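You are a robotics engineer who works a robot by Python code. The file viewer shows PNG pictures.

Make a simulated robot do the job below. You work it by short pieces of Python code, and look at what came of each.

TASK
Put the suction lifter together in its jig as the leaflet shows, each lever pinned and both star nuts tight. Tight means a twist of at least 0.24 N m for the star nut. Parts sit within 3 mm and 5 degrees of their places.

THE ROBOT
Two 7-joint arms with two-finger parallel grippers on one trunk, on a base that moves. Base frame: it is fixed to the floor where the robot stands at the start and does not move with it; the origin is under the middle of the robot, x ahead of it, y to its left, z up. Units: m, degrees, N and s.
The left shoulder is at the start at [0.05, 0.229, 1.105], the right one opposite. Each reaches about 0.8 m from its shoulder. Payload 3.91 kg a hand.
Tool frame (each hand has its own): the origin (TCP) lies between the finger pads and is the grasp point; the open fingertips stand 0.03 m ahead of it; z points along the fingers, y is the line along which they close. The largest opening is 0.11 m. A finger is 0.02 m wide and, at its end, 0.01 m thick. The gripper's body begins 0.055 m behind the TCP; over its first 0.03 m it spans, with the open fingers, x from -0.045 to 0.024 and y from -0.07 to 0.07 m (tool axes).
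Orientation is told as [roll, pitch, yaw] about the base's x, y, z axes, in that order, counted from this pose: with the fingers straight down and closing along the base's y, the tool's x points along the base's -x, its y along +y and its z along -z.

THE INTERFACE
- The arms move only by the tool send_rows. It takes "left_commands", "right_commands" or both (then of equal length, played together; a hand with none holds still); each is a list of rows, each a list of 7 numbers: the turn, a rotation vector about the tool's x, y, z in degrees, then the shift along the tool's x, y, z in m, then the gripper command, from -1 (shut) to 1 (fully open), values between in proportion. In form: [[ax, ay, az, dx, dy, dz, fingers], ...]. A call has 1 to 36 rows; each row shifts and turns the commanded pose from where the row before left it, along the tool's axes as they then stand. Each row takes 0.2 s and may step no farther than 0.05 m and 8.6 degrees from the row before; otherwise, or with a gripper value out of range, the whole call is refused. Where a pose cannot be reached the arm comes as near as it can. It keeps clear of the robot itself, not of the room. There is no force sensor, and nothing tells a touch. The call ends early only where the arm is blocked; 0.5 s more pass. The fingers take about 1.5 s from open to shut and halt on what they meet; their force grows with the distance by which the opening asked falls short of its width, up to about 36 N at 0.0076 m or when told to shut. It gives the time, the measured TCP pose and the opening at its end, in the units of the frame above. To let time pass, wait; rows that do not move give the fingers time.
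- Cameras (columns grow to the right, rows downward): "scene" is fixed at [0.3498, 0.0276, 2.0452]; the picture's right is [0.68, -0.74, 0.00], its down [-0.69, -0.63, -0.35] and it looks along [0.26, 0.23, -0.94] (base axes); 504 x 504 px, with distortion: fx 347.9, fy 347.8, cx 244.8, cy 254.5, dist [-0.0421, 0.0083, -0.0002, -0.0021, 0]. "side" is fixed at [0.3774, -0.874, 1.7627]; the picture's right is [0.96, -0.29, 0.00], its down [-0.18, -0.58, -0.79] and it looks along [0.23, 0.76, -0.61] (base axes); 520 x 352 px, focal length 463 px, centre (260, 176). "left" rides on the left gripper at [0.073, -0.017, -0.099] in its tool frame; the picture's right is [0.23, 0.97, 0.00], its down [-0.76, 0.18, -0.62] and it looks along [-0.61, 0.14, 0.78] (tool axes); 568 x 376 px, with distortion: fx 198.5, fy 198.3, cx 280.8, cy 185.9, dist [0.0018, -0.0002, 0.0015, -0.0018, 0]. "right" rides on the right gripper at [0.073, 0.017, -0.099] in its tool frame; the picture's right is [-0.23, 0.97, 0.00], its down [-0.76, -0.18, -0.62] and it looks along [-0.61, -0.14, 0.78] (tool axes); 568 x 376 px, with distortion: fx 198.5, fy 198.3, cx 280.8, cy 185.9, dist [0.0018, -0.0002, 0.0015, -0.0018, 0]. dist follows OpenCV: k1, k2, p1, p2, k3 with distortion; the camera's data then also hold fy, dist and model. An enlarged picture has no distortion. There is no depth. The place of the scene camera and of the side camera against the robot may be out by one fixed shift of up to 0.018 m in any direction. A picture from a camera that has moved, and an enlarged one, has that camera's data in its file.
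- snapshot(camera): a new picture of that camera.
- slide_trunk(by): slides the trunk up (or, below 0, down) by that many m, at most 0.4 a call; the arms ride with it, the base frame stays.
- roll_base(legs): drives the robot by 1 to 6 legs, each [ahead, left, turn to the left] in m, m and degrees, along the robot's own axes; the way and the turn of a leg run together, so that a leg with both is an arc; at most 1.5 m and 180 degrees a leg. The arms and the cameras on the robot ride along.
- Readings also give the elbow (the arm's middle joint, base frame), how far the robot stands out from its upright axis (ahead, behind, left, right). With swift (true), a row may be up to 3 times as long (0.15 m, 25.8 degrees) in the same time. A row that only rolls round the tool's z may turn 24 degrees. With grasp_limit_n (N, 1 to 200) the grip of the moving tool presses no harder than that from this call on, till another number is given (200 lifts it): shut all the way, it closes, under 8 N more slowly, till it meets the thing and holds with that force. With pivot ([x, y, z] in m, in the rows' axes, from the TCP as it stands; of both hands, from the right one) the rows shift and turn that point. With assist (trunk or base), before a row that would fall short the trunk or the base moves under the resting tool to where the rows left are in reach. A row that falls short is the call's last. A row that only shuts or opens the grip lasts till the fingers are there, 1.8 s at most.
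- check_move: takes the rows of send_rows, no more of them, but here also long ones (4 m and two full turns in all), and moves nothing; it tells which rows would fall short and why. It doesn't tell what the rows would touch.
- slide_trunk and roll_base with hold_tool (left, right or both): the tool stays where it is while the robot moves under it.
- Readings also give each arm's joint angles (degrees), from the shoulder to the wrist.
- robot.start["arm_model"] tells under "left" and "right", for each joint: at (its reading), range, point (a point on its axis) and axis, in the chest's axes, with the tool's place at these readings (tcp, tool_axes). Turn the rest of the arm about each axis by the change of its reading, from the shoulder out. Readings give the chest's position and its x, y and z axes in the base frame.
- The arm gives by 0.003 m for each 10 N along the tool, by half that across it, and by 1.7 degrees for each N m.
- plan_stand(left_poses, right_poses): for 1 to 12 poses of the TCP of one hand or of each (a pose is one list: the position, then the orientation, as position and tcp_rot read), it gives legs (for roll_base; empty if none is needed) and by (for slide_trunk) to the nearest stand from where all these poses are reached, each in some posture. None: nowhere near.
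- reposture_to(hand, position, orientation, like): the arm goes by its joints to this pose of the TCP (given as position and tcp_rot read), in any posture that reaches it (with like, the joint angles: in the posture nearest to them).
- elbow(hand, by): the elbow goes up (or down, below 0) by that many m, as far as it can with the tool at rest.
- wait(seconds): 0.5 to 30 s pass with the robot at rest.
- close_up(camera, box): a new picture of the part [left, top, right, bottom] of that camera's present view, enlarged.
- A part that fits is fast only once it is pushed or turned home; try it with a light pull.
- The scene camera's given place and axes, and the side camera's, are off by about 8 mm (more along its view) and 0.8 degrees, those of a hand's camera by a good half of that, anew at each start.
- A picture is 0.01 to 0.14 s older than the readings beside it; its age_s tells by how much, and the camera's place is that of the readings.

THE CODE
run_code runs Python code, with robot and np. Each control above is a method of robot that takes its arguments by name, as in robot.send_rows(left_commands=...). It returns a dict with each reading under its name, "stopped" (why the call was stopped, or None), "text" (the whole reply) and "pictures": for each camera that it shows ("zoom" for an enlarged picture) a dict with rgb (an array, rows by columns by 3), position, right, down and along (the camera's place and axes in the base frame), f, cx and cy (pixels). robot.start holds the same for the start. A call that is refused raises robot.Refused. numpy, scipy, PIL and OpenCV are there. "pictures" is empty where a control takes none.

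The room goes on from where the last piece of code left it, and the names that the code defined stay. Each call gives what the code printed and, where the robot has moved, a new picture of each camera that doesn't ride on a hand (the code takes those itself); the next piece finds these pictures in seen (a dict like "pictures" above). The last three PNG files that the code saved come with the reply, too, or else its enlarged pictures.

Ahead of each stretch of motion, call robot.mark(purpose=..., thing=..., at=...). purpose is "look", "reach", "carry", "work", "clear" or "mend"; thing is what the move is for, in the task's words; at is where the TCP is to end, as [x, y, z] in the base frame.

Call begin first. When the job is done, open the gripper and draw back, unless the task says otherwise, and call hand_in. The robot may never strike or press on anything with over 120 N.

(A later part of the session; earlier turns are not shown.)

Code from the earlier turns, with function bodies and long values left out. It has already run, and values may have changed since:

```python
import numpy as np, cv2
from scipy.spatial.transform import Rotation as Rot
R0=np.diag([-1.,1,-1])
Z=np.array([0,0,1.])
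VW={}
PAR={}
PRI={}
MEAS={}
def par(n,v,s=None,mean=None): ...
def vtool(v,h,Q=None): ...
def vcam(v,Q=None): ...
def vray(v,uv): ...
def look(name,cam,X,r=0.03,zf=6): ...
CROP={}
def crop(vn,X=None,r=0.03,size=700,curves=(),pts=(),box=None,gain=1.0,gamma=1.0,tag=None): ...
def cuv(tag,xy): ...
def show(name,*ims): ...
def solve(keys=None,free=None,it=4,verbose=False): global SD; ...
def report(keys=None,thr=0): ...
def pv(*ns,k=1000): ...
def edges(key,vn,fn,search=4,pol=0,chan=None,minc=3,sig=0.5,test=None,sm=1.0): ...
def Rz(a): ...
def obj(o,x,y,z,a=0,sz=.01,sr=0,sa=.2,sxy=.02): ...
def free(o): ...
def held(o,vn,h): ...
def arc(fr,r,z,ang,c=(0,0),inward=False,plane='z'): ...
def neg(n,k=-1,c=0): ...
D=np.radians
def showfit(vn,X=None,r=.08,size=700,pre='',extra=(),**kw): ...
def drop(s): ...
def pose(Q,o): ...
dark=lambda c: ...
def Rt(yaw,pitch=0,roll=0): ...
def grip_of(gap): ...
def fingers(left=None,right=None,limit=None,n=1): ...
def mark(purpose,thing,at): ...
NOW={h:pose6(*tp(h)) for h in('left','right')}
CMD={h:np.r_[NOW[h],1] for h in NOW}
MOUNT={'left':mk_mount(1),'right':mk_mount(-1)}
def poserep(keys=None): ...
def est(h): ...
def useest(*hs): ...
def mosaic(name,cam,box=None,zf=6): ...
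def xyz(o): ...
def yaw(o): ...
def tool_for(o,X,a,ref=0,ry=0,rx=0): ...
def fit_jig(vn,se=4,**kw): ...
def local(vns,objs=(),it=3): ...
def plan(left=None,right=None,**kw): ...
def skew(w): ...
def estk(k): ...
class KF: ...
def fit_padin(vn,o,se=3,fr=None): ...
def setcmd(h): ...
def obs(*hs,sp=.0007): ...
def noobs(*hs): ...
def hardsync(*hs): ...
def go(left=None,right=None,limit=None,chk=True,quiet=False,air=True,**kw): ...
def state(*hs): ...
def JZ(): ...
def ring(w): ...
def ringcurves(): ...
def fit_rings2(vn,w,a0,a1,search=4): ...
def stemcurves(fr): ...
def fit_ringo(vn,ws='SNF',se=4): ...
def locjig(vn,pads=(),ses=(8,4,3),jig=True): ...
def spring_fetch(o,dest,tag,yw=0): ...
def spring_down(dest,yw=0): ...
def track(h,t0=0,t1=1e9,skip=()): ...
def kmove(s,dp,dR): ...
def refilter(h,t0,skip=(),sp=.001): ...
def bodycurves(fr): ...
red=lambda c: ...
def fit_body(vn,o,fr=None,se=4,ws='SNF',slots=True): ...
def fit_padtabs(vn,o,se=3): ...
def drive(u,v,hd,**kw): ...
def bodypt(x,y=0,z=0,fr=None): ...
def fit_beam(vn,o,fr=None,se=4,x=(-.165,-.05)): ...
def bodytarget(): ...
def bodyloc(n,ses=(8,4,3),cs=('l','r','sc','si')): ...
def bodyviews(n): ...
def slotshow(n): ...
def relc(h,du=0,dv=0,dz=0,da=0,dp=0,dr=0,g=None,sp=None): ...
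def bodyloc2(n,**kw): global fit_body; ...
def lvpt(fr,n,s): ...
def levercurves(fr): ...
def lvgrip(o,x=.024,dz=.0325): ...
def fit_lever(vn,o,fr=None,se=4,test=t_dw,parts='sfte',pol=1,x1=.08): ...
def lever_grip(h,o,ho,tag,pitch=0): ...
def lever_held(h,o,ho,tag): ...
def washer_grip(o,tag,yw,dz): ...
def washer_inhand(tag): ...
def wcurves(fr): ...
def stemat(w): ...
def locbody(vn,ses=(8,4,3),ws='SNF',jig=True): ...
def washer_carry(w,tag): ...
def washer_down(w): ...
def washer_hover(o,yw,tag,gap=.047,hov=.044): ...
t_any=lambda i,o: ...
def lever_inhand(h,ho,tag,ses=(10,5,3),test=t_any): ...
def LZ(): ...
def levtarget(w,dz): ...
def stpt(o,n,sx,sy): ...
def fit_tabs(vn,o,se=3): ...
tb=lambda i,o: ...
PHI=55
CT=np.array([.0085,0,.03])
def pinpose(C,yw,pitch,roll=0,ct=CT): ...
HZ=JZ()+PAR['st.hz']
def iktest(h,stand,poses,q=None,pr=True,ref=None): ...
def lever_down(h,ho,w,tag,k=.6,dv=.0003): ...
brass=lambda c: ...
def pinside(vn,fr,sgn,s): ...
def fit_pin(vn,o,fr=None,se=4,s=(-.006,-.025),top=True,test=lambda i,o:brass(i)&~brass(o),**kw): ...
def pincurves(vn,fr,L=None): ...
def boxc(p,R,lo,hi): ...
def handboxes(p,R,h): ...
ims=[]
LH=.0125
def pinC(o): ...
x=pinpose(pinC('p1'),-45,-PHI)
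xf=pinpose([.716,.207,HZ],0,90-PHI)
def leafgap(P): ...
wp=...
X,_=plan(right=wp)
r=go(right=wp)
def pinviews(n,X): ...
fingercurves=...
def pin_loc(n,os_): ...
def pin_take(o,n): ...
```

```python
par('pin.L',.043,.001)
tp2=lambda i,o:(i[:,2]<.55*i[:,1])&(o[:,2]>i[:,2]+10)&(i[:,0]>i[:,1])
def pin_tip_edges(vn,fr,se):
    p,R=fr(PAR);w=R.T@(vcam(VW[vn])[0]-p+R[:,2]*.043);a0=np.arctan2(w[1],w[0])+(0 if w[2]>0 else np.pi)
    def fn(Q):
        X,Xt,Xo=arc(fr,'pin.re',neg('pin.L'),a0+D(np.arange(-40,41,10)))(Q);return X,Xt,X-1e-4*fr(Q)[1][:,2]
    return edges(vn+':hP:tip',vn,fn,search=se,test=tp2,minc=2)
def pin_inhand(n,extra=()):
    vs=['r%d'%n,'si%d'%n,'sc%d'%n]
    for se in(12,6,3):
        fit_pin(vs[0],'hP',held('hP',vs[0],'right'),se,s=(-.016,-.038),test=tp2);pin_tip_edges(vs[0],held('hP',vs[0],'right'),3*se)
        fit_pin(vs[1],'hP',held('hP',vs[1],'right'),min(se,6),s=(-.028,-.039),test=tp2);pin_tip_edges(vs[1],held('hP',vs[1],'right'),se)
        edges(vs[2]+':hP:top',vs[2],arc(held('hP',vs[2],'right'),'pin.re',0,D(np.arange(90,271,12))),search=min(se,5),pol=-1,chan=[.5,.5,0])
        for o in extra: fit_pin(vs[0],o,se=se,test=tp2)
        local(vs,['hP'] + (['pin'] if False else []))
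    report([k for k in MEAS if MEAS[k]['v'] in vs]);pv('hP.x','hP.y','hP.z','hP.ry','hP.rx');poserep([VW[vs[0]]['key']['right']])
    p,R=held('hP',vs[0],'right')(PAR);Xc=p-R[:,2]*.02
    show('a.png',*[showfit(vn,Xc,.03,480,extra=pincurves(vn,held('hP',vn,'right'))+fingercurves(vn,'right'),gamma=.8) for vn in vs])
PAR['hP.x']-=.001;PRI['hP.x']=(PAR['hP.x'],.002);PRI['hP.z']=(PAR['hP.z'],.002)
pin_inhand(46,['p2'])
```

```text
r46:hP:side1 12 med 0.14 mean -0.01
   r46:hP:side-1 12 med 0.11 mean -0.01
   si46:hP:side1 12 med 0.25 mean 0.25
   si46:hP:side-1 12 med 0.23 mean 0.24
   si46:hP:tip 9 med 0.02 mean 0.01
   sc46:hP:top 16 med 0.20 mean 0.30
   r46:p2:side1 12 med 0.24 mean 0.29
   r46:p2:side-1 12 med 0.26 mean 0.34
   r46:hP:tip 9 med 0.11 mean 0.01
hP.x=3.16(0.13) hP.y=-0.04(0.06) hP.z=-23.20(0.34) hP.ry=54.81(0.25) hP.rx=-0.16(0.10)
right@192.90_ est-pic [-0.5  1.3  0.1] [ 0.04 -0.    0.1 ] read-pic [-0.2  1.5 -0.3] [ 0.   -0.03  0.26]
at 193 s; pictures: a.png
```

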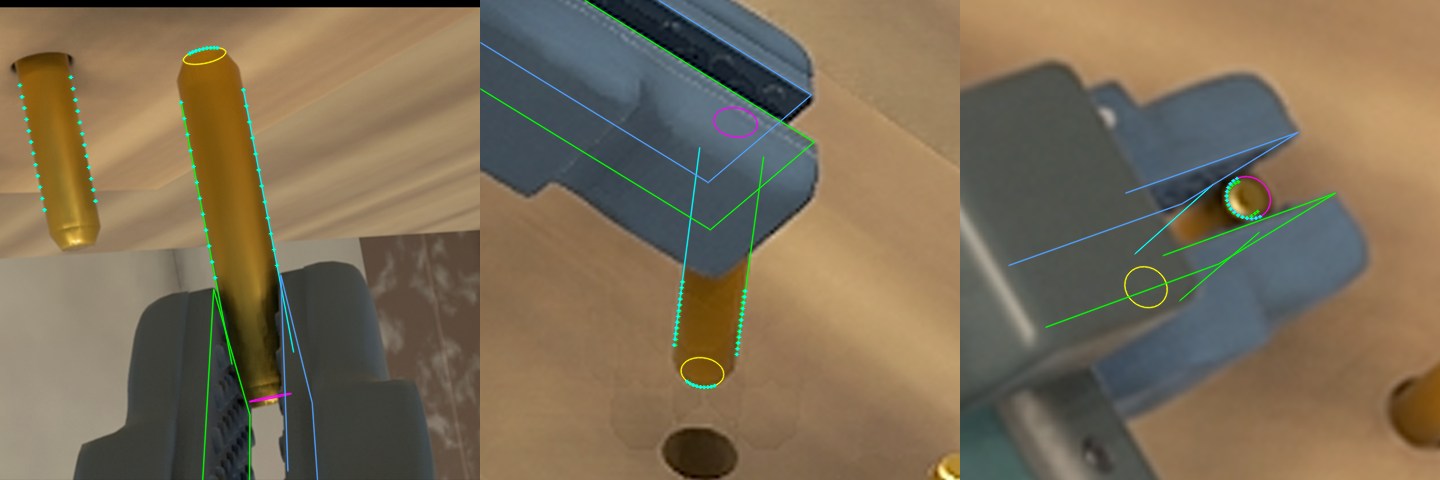

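```python
PAR['pin.L']=.0433
for w in'NFS':
    X_,a_=levtarget(w,0);obj('L'+w,*X_,a_,sxy=.001,sz=.0005,sa=.02,sr=.005)
mosaic('si47','side',[140,130,250,210]);mosaic('l47','left',[180,0,500,130],6);locbody('l47')
tl=lambda i,o:dark(i)&(o[:,0]>i[:,0]+25)&(o[:,0]>=o[:,1])
for se in(5,3,3):
    for w in'NFS':
        for vn in('sc45j','si47')+(('l47',) if w=='N' else())+(('r43','l35') if w=='F' else()): fit_lever(vn,'L'+w,se=se,test=tl)
    ks=[k for k in MEAS if any(':L%s:'%w in k for w in'NFS')];solve(ks,free=lambda n:n[:3] in('LN.','LF.','LS.'))
report(ks,.9)
def hole(w,s=0): p,R=pose(PAR,'L'+w);return p+R@[0,s*PAR['lv.w'],PAR['lv.hz']]
for w in'NFS': print(w,np.round((hole(w)-xyz('p'+w)-[0,0,PAR['st.hz']])*1e3,2),round(yaw('L'+w),2),np.round(np.degrees([PAR['L'+w+'.rx'],PAR['L'+w+'.ry']]),2))
show('a.png',*[showfit('si47',hole(w),.03,400,':L'+w,levercurves(free('L'+w)),gamma=.6) for w in'NFS'])
```

```text
rms 0.7
   si47:LN:f-1 6 med 2.79 mean -1.76
   si47:LF:f-1 6 med 2.57 mean -1.49
   r43:LF:s1-1 8 med 1.39 mean -1.19
   l35:LF:e 8 med 1.26 mean -1.25
N [-0.76  0.23  0.32] 90.16 [ 0.1  -0.05]
F [-0.76 -0.15  0.46] 89.81 [ 0.06 -0.49]
S [ 0.21 -1.    0.4 ] -90.55 [-0.05 -0.23]
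at 193 s; pictures: a.png
```

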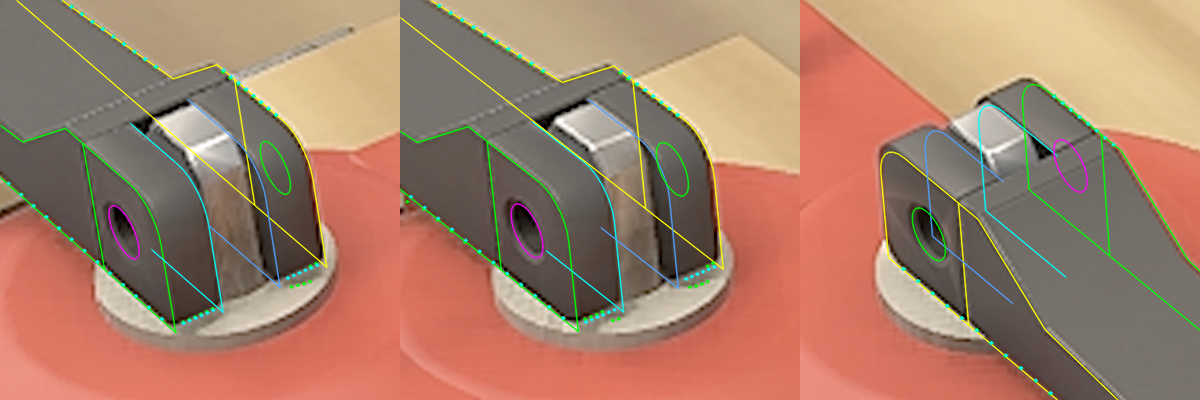

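```python
def pinaxis(w):
    s=xyz('p'+w)+[0,0,PAR['st.hz']];h=hole(w);c=np.array([h[0],s[1]+.35*(h[1]-s[1]),(s[2]+h[2])/2])
    a=D((yaw('L'+w)+yaw('p'+w)-(180 if w=='S' else 0))/2%180-90);d=np.array([np.cos(a),np.sin(a),0])*(-1 if w=='F' else 1)
    return c,d
def pin_target(w,depth):
    """depth: how far the pin's tip is past the lever's entry face"""
    c,d=pinaxis(w);top=c+d*(-PAR['lv.w']+depth-PAR['pin.L'])
    return tool_for('hP',top,np.degrees(np.arctan2(-d[1],-d[0])),-180 if w!='F' else 0,ry=90)
def pin_err(w):
    c,d=pinaxis(w);p,R=est('right');R=R@R0;q,S=pose(PAR,'hP');top=p+R@q;ax=-(R@S)[:,2];tip=top+ax*PAR['pin.L'];e=tip-c
    lat=np.cross(Z,d);print('tip depth %.2f  dv %.2f dz %.2f | yaw %.2f pitch(up) %.2f'%((e@d+PAR['lv.w'])*1e3,(e-d*(e@d))[1]*1e3,e[2]*1e3,np.degrees(ax@lat),np.degrees(ax[2])));return e-d*(e@d),e@d+PAR['lv.w']
t=pin_target('N',-.005);print(t);mark('carry','pin',t)
wp=[[.70,-.32,.96,-55,-45,0],[.60,-.15,1.0,-110,-5,0],[t[0],.13,.975,-172,30,0],[t[0]-.006,t[1],.94,*t[3:]],[t[0]-.006,t[1],t[2]+.003,None,None,None,None,.08],list(t)+[None,.015]]
r=go(right=wp)
def pin_views(n,w,left=True):
    c,d=pinaxis(w);X=c-d*.025;mosaic('r%d'%n,'right',[60,0,540,250],4);look('rz%d'%n,'right',c-d*.015,.03,6);look('sc%d'%n,'scene',X,.04);look('si%d'%n,'side',X,.04)
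    if left: look('l%d'%n,'left',c-d*.02,.075,6)
def pin_show(n,w,cs=('rz','l','si')):
    c,d=pinaxis(w);show('a.png',*[crop(k+str(n),c-d*.018,.03,480,curves=pincurves(k+str(n),held('hP',k+str(n),'right'))+levercurves(free('L'+w))[::1],gamma=.7) for k in cs])
if r: pin_views(48,'N');pin_show(48,'N');show('b.png',crop('r48',size=900))
```

```text
[   0.46      0.2077    0.9005 -180.0592   35.1855    0.    ]
right [0.4593 0.2072 0.9009] [-180.1   35.1   -0.2] err [-0.7 -0.6  0.4] [-0.  -0.1 -0.2] gap 0.0067 [102, -10, -109, 98, -109, 89, 128] elb [ 0.48 -0.04  1.17]
t 199.0 base [ 0.099 -0.001] 18.3 chest z 1.1075 stopped None
at 199 s; pictures: scene, side, a.png, b.png
```

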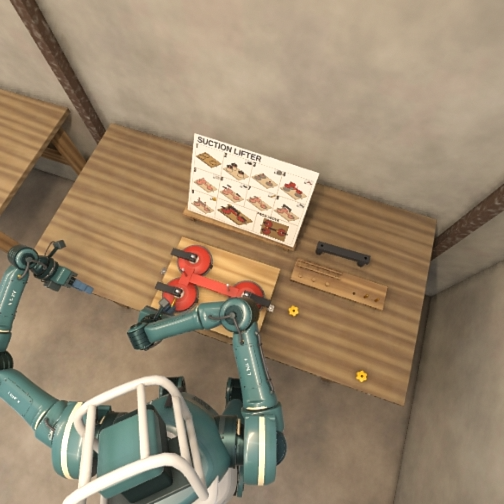

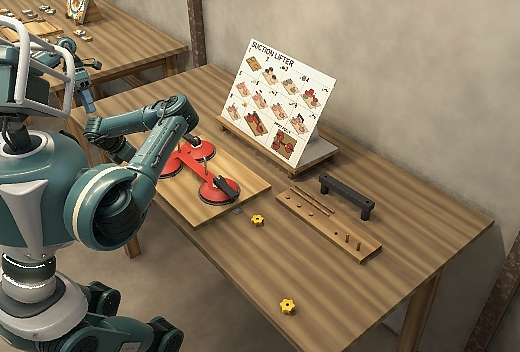

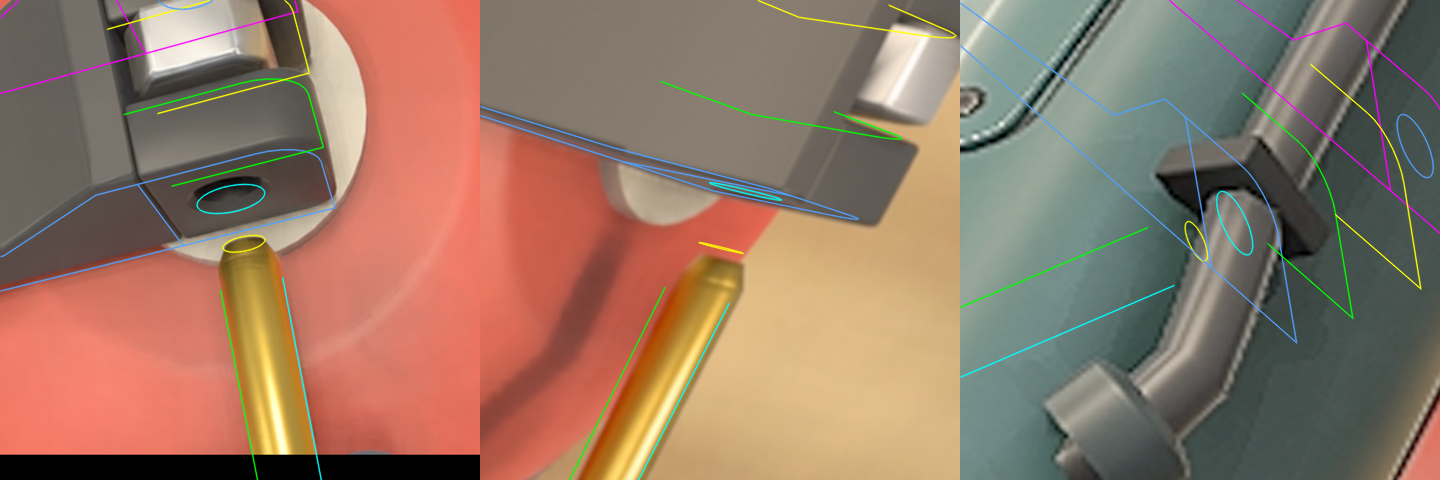

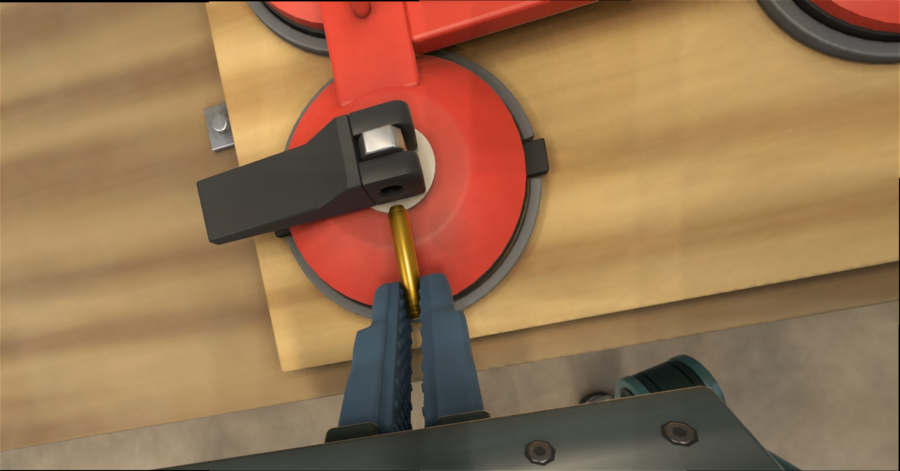

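```python
tp3=lambda i,o:(i[:,2]<.62*i[:,1])&(i[:,0]<1.9*i[:,1])&(np.abs(i-o).max(1)>20)&(i[:,0]>i[:,1])
def pin_measure(n,w,left=True,ses=(8,4,3),s=(-.018,-.038),freeP=False):
    vr='r%d'%n;vs=[vr,'rz%d'%n]+(['l%d'%n] if left else[])
    for se in ses:
        fit_body(vr,'B',se=se,slots=False,ws=w);fit_ringo(vr,w,se=se);fit_jig(vr,se);fit_lever(vr,'L'+w,se=se,test=tl)
        if s: fit_pin(vs[1],'hP',held('hP',vs[1],'right'),se,s=s,test=tp3)
        if left:
            vl=vs[2];fit_body(vl,'B',se=se,slots=False,ws=w);fit_lever(vl,'L'+w,se=se,test=tl);fit_jig(vl,se)
            if s: fit_pin(vl,'hP',held('hP',vl,'right'),se,s=s,test=tp3)
        local(vs,['L'+w]+(['hP'] if freeP else[]))
    report([k for k in MEAS if MEAS[k]['v'] in vs],.8);useest('right');state('right');print('lever-stem',np.round((hole(w)-xyz('p'+w)-[0,0,PAR['st.hz']])*1e3,2));return pin_err(w)
for t_,s_ in(('x',.0003),('z',.0003),('ry',.005),('y',.0002),('rx',.003)): PRI['hP.'+t_]=(PAR['hP.'+t_],s_)
pin_measure(48,'N',freeP=True);pv('hP.x','hP.y','hP.z','hP.ry','hP.rx');pin_show(48,'N',('rz','l','sc'))
```

```text
right [0.4593 0.208  0.8997] [-180.    35.1   -0. ] err [-0.3  0.6 -1.1] [ 0.  -0.1 -0. ] gap 0.0067 [102, -10, -109, 98, -109, 89, 128] elb [ 0.48 -0.04  1.17]
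t 199.0 base [ 0.099 -0.001] 18.3 chest z 1.1075 stopped None
lever-stem [-0.42  0.45 -0.34]
tip depth -6.17  dv 0.24 dz -1.66 | yaw 0.10 pitch(up) -0.53
hP.x=3.64(0.26) hP.y=-0.00(0.06) hP.z=-23.85(0.23) hP.ry=54.41(0.25) hP.rx=-0.18(0.16)
at 199 s; pictures: a.png
```

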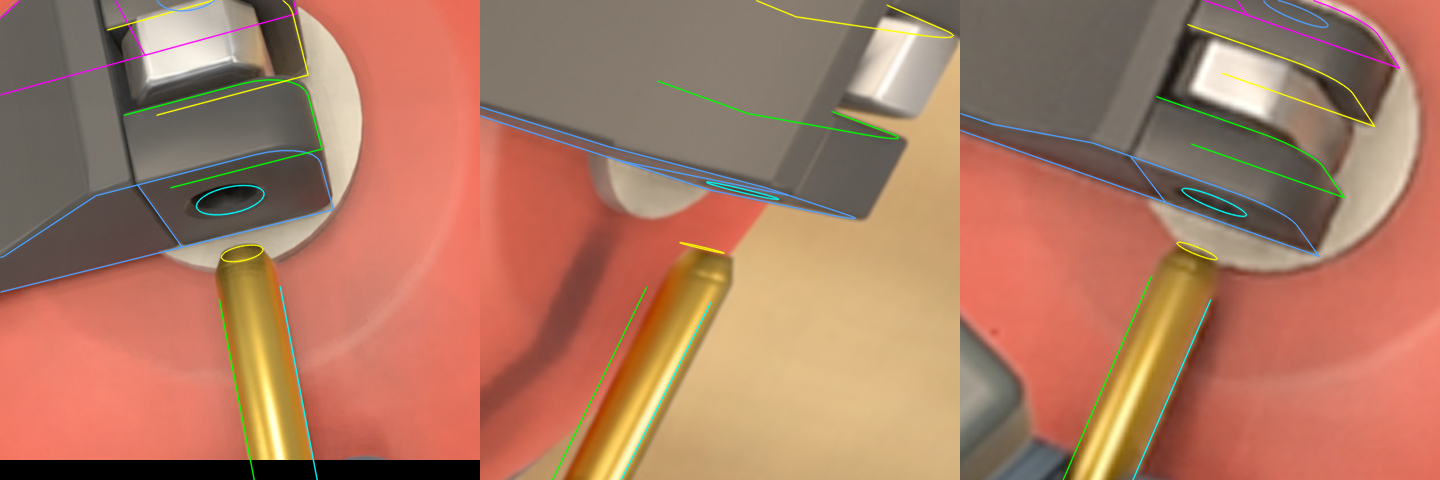

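```python
drop('l48:hP')
for t_ in('x','z','ry','y','rx'): PAR['hP.'+t_]=PRI['hP.'+t_][0]
local(['r48','rz48','l48'],['LN']);useest('right');pin_err('N');poserep([VW['l48']['key']['left'],VW['l48']['key']['right']])
c,d=pinaxis('N')
show('a.png',showfit('l48',size=700),crop('l48',c-d*.018,.03,700,gamma=.9,curves=pincurves('l48',held('hP','l48','right'))+stemcurves(free('pN'))[2:3],tag='A'))
```

```text
tip depth -6.14  dv 0.29 dz -0.56 | yaw 0.09 pitch(up) -0.15
left@199.00_ est-pic [ 0.8  0.9 -1.8] [ 0.02 -0.05 -0.03] read-pic [ 0.1 -0.5 -0.3] [ 0.07 -0.11 -0.02]
right@199.00_ est-pic [-0.2  0.2 -1.1] [-0.14  0.1   0.06] read-pic [-0.3 -1.8  0.1] [-0.08  0.03  0.21]
at 199 s; pictures: a.png
```

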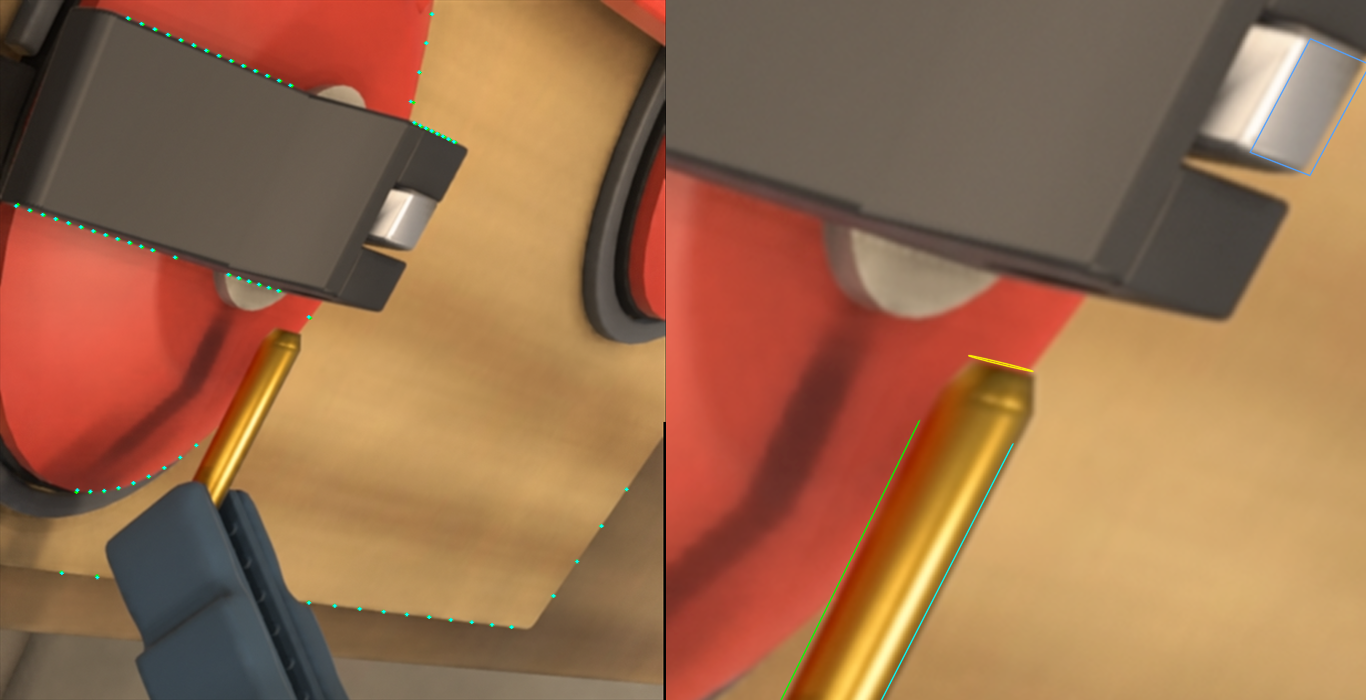

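```python
def pin_push(w,dist,corr=(0,0,0),sp=.01,h='right'):
    c,d=pinaxis(w);k=np.array(corr);f=min(.003,dist)
    return go(right=[relc('right',*(d*f+k),sp=sp*.7),relc('right',*(d*dist+k),sp=sp)],blend=1,air=False,quiet=True)
obs('right',sp=.001);mark('work','pin',pin_target('N',.0275))
pin_push('N',.0125,(0,-.0002,.0002))
pin_views(49,'N');pin_measure(49,'N',left=False,s=None);pin_show(49,'N',('rz','l'))
```

```text
r49:B:rimNt 41 med 1.87 mean -1.75
right [0.4715 0.2068 0.9009] [-180.    35.    -0.2] err [-0.6 -0.8  0.5] [-0.  -0.1 -0.2] gap 0.0067 [102, -9, -109, 97, -110, 88, 126] elb [ 0.49 -0.05  1.17]
t 201.0 base [ 0.099 -0.001] 18.3 chest z 1.1075 stopped None
lever-stem [ 0.54 -0.9   0.16]
tip depth 5.08  dv -0.26 dz 0.33 | yaw -0.67 pitch(up) -0.14
at 201 s; pictures: scene, side, a.png
```

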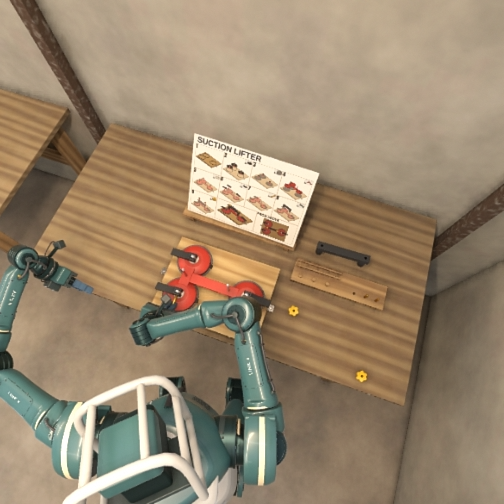

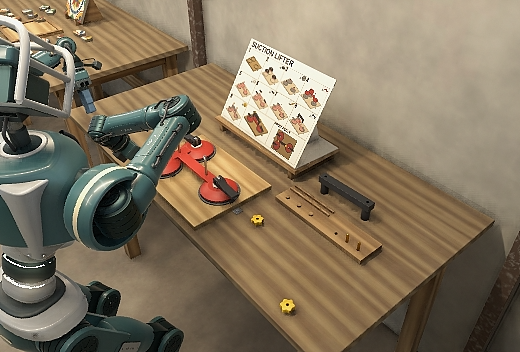

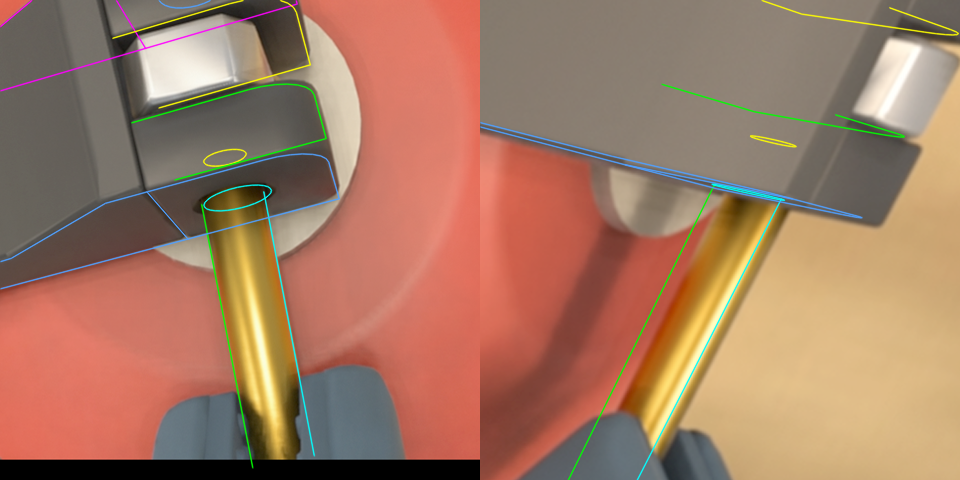

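```python
_pinaxis=pinaxis
def pinaxis(w):
    s=xyz('p'+w)+[0,0,PAR['st.hz']];h=hole(w);c=np.array([h[0],s[1]+.25*(h[1]-s[1]),(s[2]+h[2])/2])
    a=D(yaw('p'+w)%180-90);d=np.array([np.cos(a),np.sin(a),0])*(-1 if w=='F' else 1)
    return c,d
pin_push('N',.0105,(0,.0006,0))
pin_views(50,'N');pin_measure(50,'N',left=False,s=None);pin_show(50,'N',('rz','l'))
```

```text
r50:B:rimNt 39 med 2.70 mean -1.83
right [0.4824 0.2075 0.9009] [-180.2   35.1   -0.2] err [-0.2 -0.7  0.5] [-0.1 -0.1 -0.2] gap 0.0067 [102, -8, -109, 96, -110, 87, 125] elb [ 0.48 -0.05  1.16]
t 202.6 base [ 0.099 -0.001] 18.3 chest z 1.1075 stopped None
lever-stem [ 0.47 -0.73  0.43]
tip depth 16.06  dv 0.11 dz 0.17 | yaw 0.10 pitch(up) -0.13
at 203 s; pictures: scene, side, a.png
```

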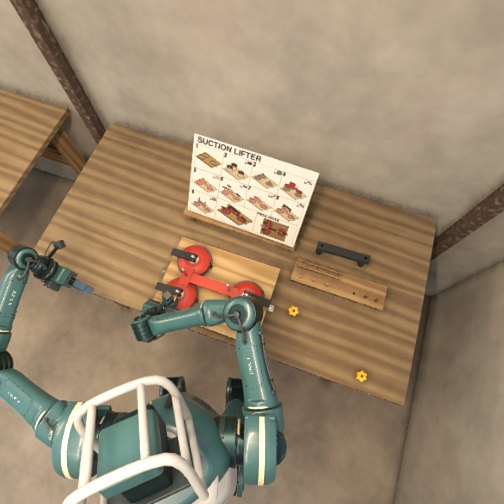

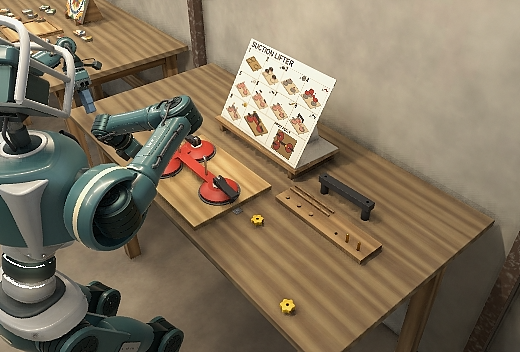

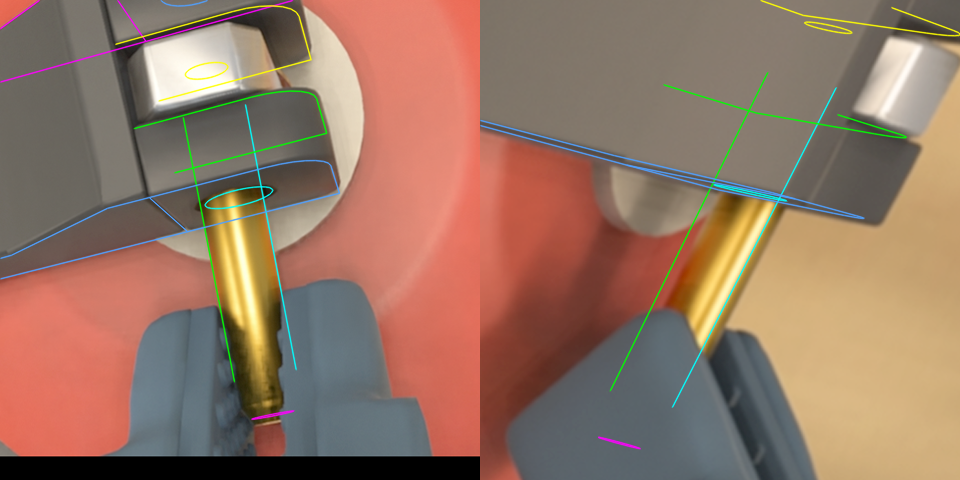

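```python
pin_push('N',.0115,(0,0,0),sp=.012)
pin_views(51,'N');pin_measure(51,'N',left=False,s=None)
c,d=pinaxis('N')
show('a.png',crop('r51',c,.035,500,gamma=.7,curves=pincurves('r51',held('hP','r51','right'))),crop('sc51',c,.03,500,gamma=.7),crop('l51',c,.04,500,gamma=.7))
```

```text
r51:B:rimNt 30 med 1.07 mean -1.55
right [0.4926 0.2076 0.9012] [-180.1   35.1   -0.2] err [-1.5 -0.6  0.9] [-0.1 -0.1 -0.3] gap 0.0067 [102, -7, -110, 95, -110, 86, 123] elb [ 0.49 -0.05  1.16]
t 204.4 base [ 0.099 -0.001] 18.3 chest z 1.1075 stopped None
lever-stem [ 0.59 -0.48  0.43]
tip depth 26.16  dv 0.16 dz 0.55 | yaw 0.11 pitch(up) -0.13
at 204 s; pictures: scene, side, a.png
```

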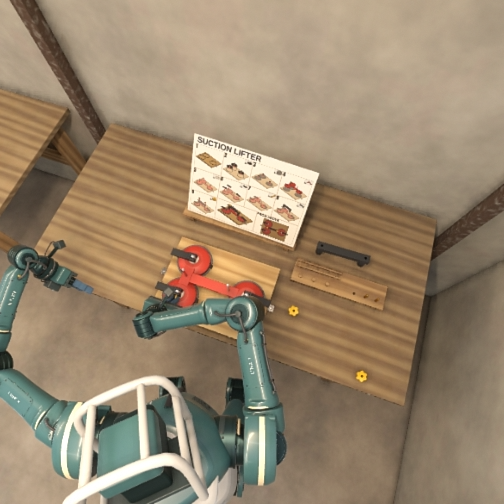

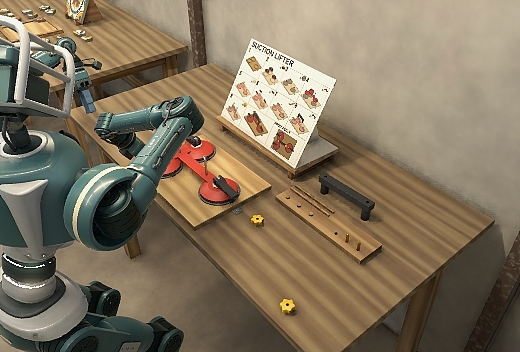

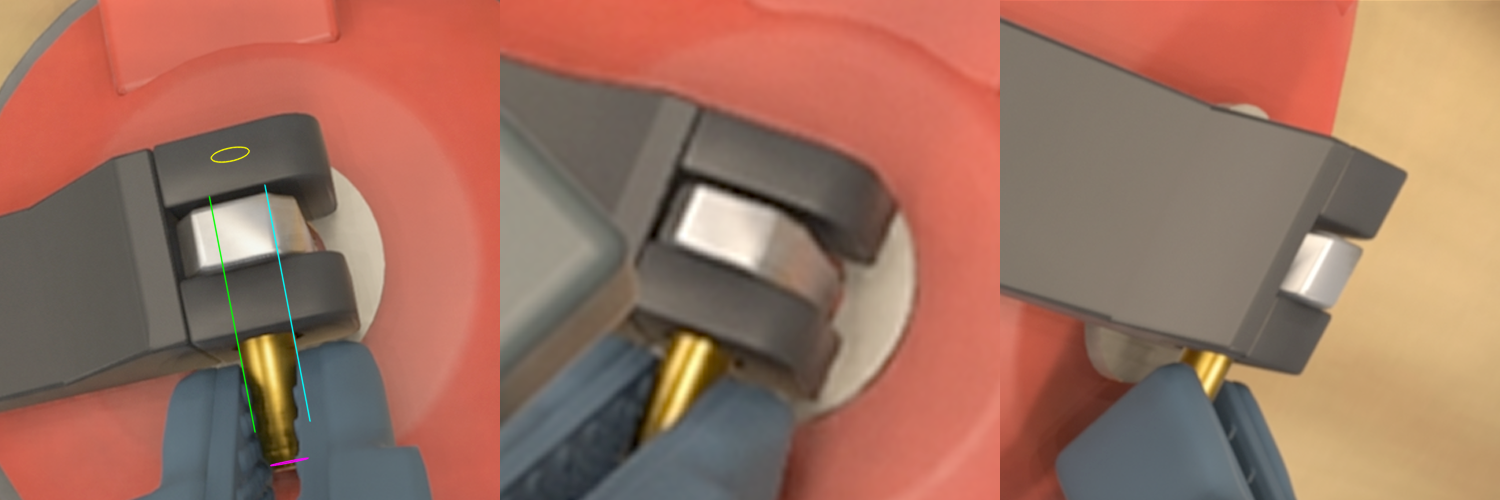

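```python
def corner_gap(w):
    c,d=pinaxis(w);p,R=est('right');e=p+R@[.0097,0,.03]-c;return -(e@d)-PAR['lv.w'],e-d*(e@d)
def pin_home(w,n,back=.017,left=True,extra=.0005):
    c,d=pinaxis(w);g0,e0=corner_gap(w);print('corner gap',g0,e0)
    cg=-((CMD['right'][:3]+Rt(*CMD['right'][3:6])@[.0097,0,.03]-c)@d)-PAR['lv.w']
    fingers(right=grip_of(.015))
    go(right=[relc('right',*(-d*(back+g0-cg)),sp=.04)],blend=1,air=False,quiet=True,chk=False)
    fingers(right=-1)
    g1,_=corner_gap(w);cg=-((CMD['right'][:3]+Rt(*CMD['right'][3:6])@[.0097,0,.03]-c)@d)-PAR['lv.w']
    mosaic('tmpb','right',[220,60,360,220],5)
    go(right=[relc('right',*(d*(cg-.0087+extra)),sp=.012)],blend=1,air=False,quiet=True,chk=False)
    pin_views(n,w,left);pin_measure(n,w,left=False,s=None);print('corner gap',corner_gap(w))
    show('a.png',crop('tmpb',c-d*.01,.035,400,gamma=.7),crop('r%d'%n,c,.035,400,gamma=.7),crop('sc%d'%n,c,.03,400,gamma=.7),*([crop('l%d'%n,c,.04,400,gamma=.7)] if left else[]))
pin_home('N',52)
```

```text
corner gap 0.0026992272762322977 [-0.      0.      0.0025]
gaps 0.0421 0.0145 t 205.0 None
gaps 0.0421 0.0 t 206.8 None
   r52:B:rimNt 46 med 1.36 mean -1.18
right [0.4845 0.2078 0.9022] [-180.    35.1   -0. ] err [-2.6 -0.4  1.9] [ 0.  -0.1 -0.1] gap 0.0000 [102, -7, -109, 96, -110, 87, 124] elb [ 0.49 -0.05  1.16]
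t 208.5 base [ 0.099 -0.001] 18.3 chest z 1.1075 stopped None
lever-stem [ 0.65  0.   -0.18]
tip depth 17.98  dv 0.26 dz 1.87 | yaw 0.15 pitch(up) -0.12
corner gap (np.float64(0.01088384000686698), array([-0.    ,  0.0001,  0.0038]))
at 208 s; pictures: scene, side, a.png
```

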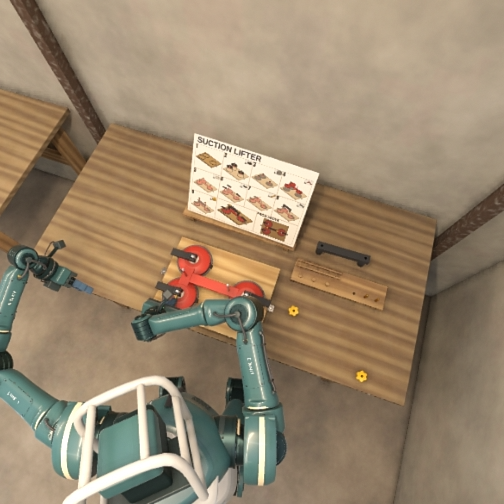

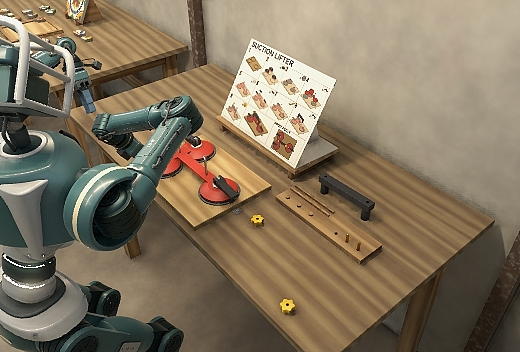

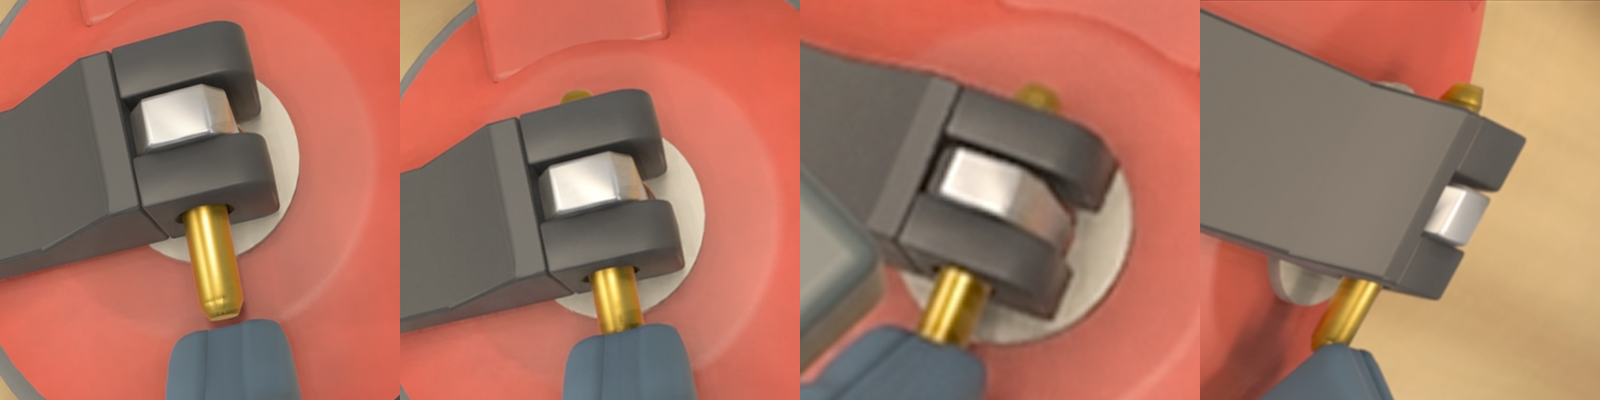

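```python
def onaxis(tag,xy,w):
    c,d=pinaxis(w);c=c.copy();c[0]=xyz('p'+w)[0];vn=CROP[tag][0];o,r_=vray(VW[vn],cuv(tag,xy));A=np.c_[d,-r_];s=np.linalg.lstsq(A,o-c,rcond=None)[0];return round(s[0]*1e3,1)
print('far tip',onaxis('l52',(270,87),'N'),'(centred: %.1f)'%(PAR['pin.L']*500))
c,d=pinaxis('N')
go(right=[relc('right',*(d*.0036+[0,0,-.0012]),sp=.008)],blend=1,air=False,quiet=True,chk=False)
pin_views(53,'N');pin_measure(53,'N',left=False,s=None);print('corner gap',corner_gap('N'))
show('a.png',crop('r53',c,.035,450,gamma=.7),crop('sc53',c,.03,450,gamma=.7),crop('l53',c,.04,450,gamma=.7))
```

```text
far tip 18.2 (centred: 21.6)
   r53:B:rimNt 44 med 2.90 mean -2.03
right [0.487  0.2076 0.9026] [-179.9   35.    -0.1] err [-3.6 -0.6  3.5] [ 0.1 -0.1 -0.1] gap 0.0000 [102, -7, -109, 95, -110, 87, 124] elb [ 0.49 -0.05  1.16]
t 209.4 base [ 0.099 -0.001] 18.3 chest z 1.1075 stopped None
lever-stem [ 0.71 -0.31  0.08]
tip depth 20.44  dv 0.21 dz 2.07 | yaw 0.24 pitch(up) -0.16
corner gap (np.float64(0.008415384088481291), array([-0.   ,  0.   ,  0.004]))
at 209 s; pictures: scene, side, a.png
```

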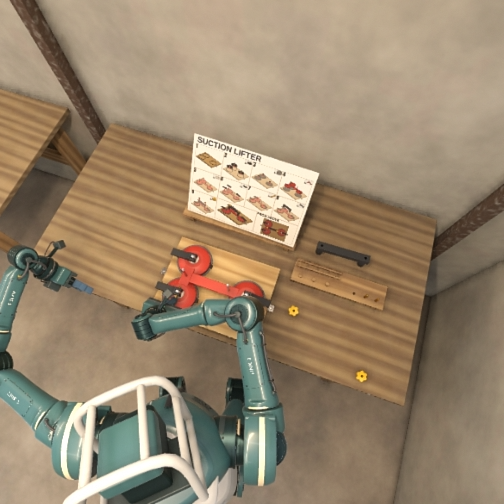

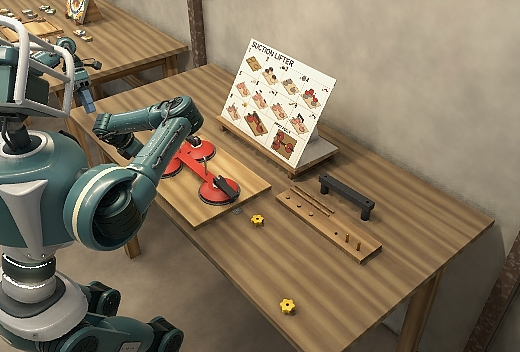

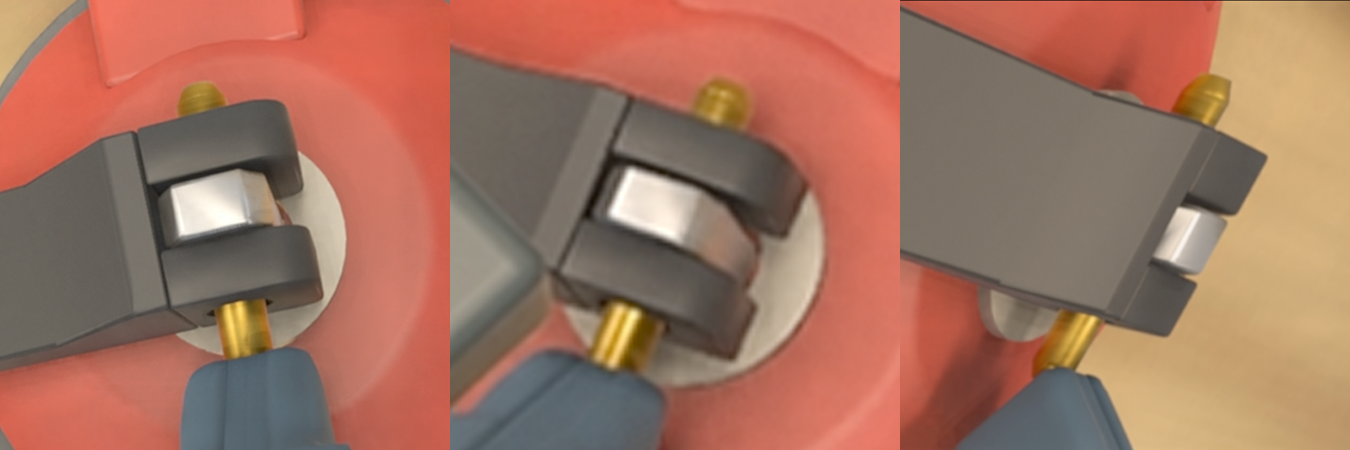

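```python
print('far tip',onaxis('l53',(319,76),'N'),onaxis('sc53',(275,82),'N'))
c,d=pinaxis('N');mark('clear','pin',[.47,.207,.93])
go(right=[relc('right',*(-d*.018+[0,0,.005]),sp=.04)],blend=1,quiet=True,chk=False)
pin_views(54,'N');pin_measure(54,'N',left=False,s=None);obs('right',sp=.001)
show('a.png',crop('r54',c,.035,450,gamma=.7),crop('sc54',c,.03,450,gamma=.7),crop('l54',c,.04,450,gamma=.7))
```

```text
far tip 21.2 20.9
   r54:B:rimNt 39 med 2.09 mean -1.77
right [0.4725 0.2069 0.9057] [-180.1   35.1   -0.3] err [-0.2 -0.8  1. ] [-0.1 -0.1 -0.3] gap 0.0000 [102, -8, -108, 97, -110, 88, 126] elb [ 0.49 -0.05  1.17]
t 210.5 base [ 0.099 -0.001] 18.3 chest z 1.1075 stopped None
lever-stem [ 0.6  -0.48  0.25]
tip depth 6.08  dv -0.47 dz 5.19 | yaw 0.19 pitch(up) -0.09
at 211 s; pictures: scene, side, a.png
```

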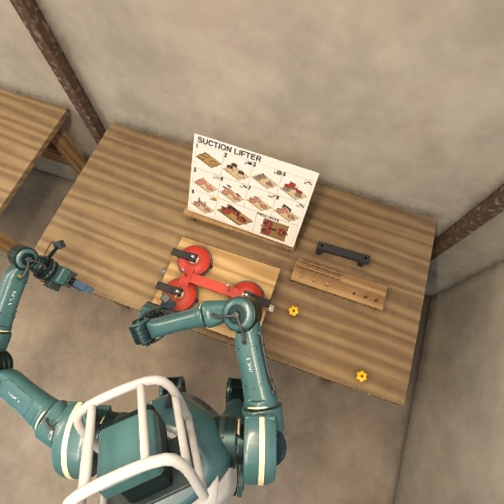

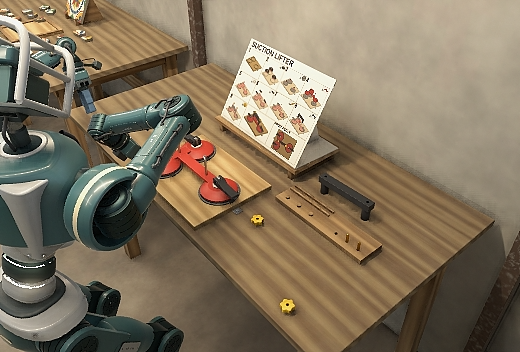

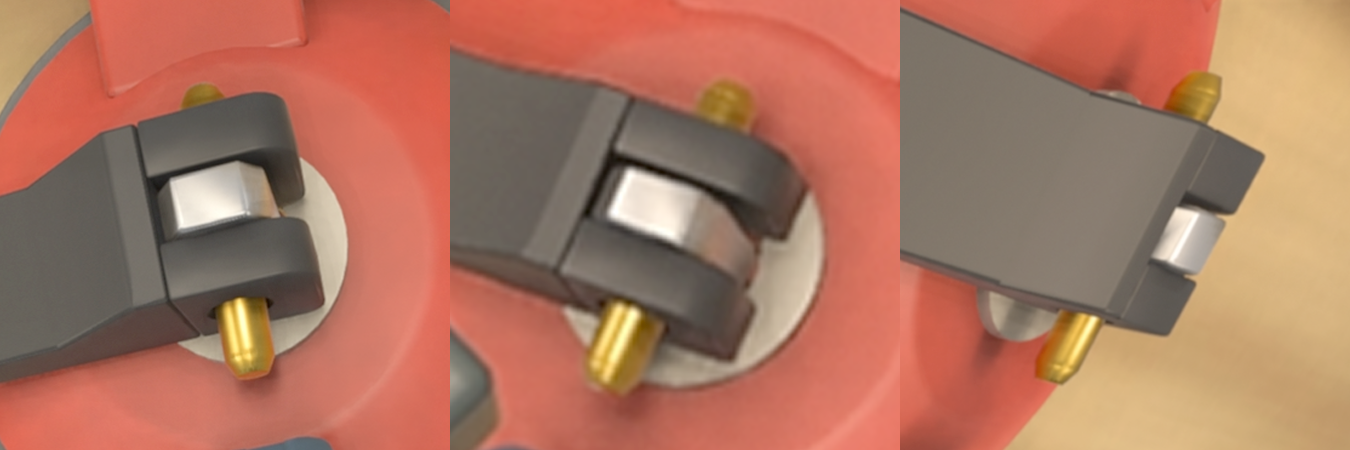

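```python
print('left view',onaxis('l54',(310,73),'N'),onaxis('l54',(148,380),'N'),'scene',onaxis('sc54',(280,82),'N'),onaxis('sc54',(153,388),'N'))
x=pinpose(pinC('p2'),-45,-PHI);mark('reach','pin',x)
wp=[[.465,.19,.96,-175,30,0,grip_of(.022)],[.58,-.13,1.0,-110,-5,0],[x[0]-.03,x[1]+.04,.945,-45,-PHI,0],[x[0],x[1],x[2]+.03,-45,-PHI,0],list(x)+[None,.04]]
r=go(right=wp)
if r:
    pinviews(55,xyz('p2')-[0,0,.01]);pin_loc(55,['p2','p3'])
    show('a.png',*[crop(vn,xyz('p2')-[0,0,.01],.03,400,curves=pincurves(vn,free('p2'))[:3]+fingercurves(vn,'right'),gamma=.8) for vn in('r55','sc55','si55')])
```

```text
left view 21.4 -22.6 scene 21.2 -22.9
right [ 0.7301 -0.3981  0.8729] [-45.2 -55.1   0.1] err [ 0.2  1.3 -0.9] [-0.2 -0.1  0.1] gap 0.0220 [100, 75, -125, 99, -150, 73, -70] elb [ 0.4  -0.45  1.12]
t 216.8 base [ 0.099 -0.001] 18.3 chest z 1.1093 stopped None
pin top in tool [-3.23 -1.37 23.46] wanted [-1.74  0.   22.83]
at 217 s; pictures: scene, side, a.png
```

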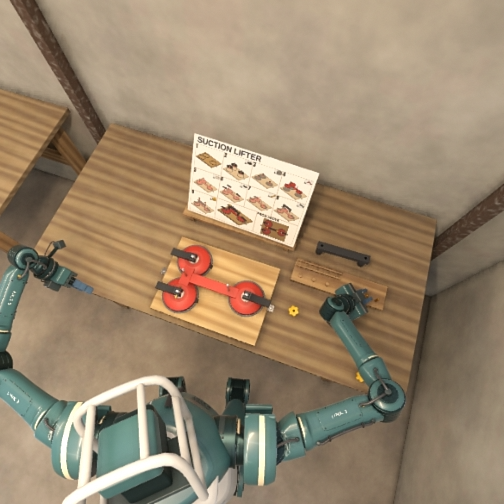

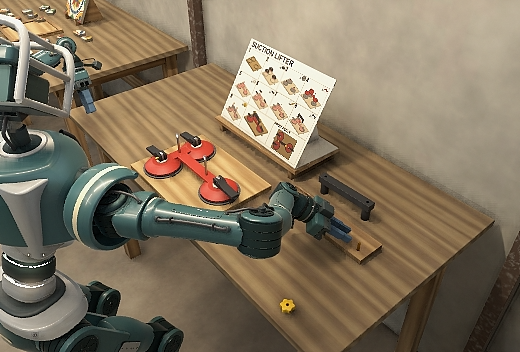

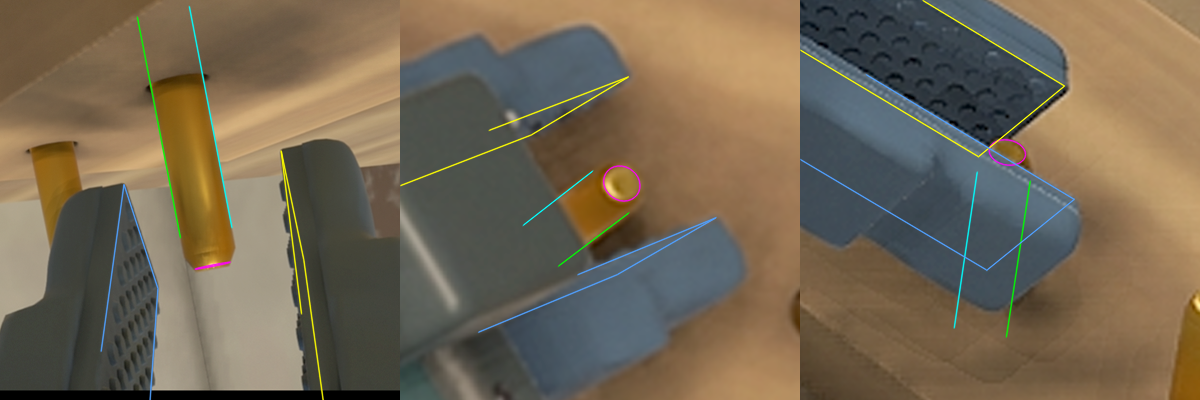

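```python
PAR['pin.L']=.0436;obs('right',sp=.001)
p,R=est('right');dy=R[:,1]*-.0011
go(right=[relc('right',*dy,sp=.01)],blend=1,quiet=True,chk=False)
pin_take('p2',56)
PRI['hP.x']=(PAR['hP.x'],.002);PRI['hP.z']=(PAR['hP.z'],.002)
pin_inhand(56,['p3'])
```

```text
gaps 0.0421 0.0066 t 218.2 None
right [ 0.7297 -0.3997  0.9028] [-45.4 -55.    0.2] err [1.  0.1 0.3] [-0.2 -0.   0.1] gap 0.0066 [103, 77, -123, 101, -149, 76, -75] elb [ 0.39 -0.46  1.12]
t 219.7 base [ 0.099 -0.001] 18.3 chest z 1.1093 stopped None
hP.x=3.94(0.00) hP.y=-0.10(0.00) hP.z=-21.80(0.00) hP.ry=55.13(0.00)
   r56:hP:side1 12 med 0.10 mean 0.03
   r56:hP:side-1 12 med 0.08 mean 0.09
   r56:hP:tip 9 med 0.10 mean 0.00
   si56:hP:side1 12 med 0.23 mean 0.23
   si56:hP:side-1 11 med 0.32 mean 0.30
   si56:hP:tip 9 med 0.11 mean 0.02
   sc56:hP:top 16 med 0.22 mean 0.26
   r56:p3:side1 12 med 0.25 mean 0.22
   r56:p3:side-1 12 med 0.22 mean 0.28
hP.x=4.08(0.13) hP.y=-0.11(0.06) hP.z=-22.51(0.34) hP.ry=54.54(0.24) hP.rx=0.29(0.10)
right@219.70_ est-pic [-0.4  0.4  0.3] [ 0.07 -0.01  0.07] read-pic [ 0.3 -1.6  0.3] [0.01 0.06 0.19]
at 220 s; pictures: scene, side, a.png
```

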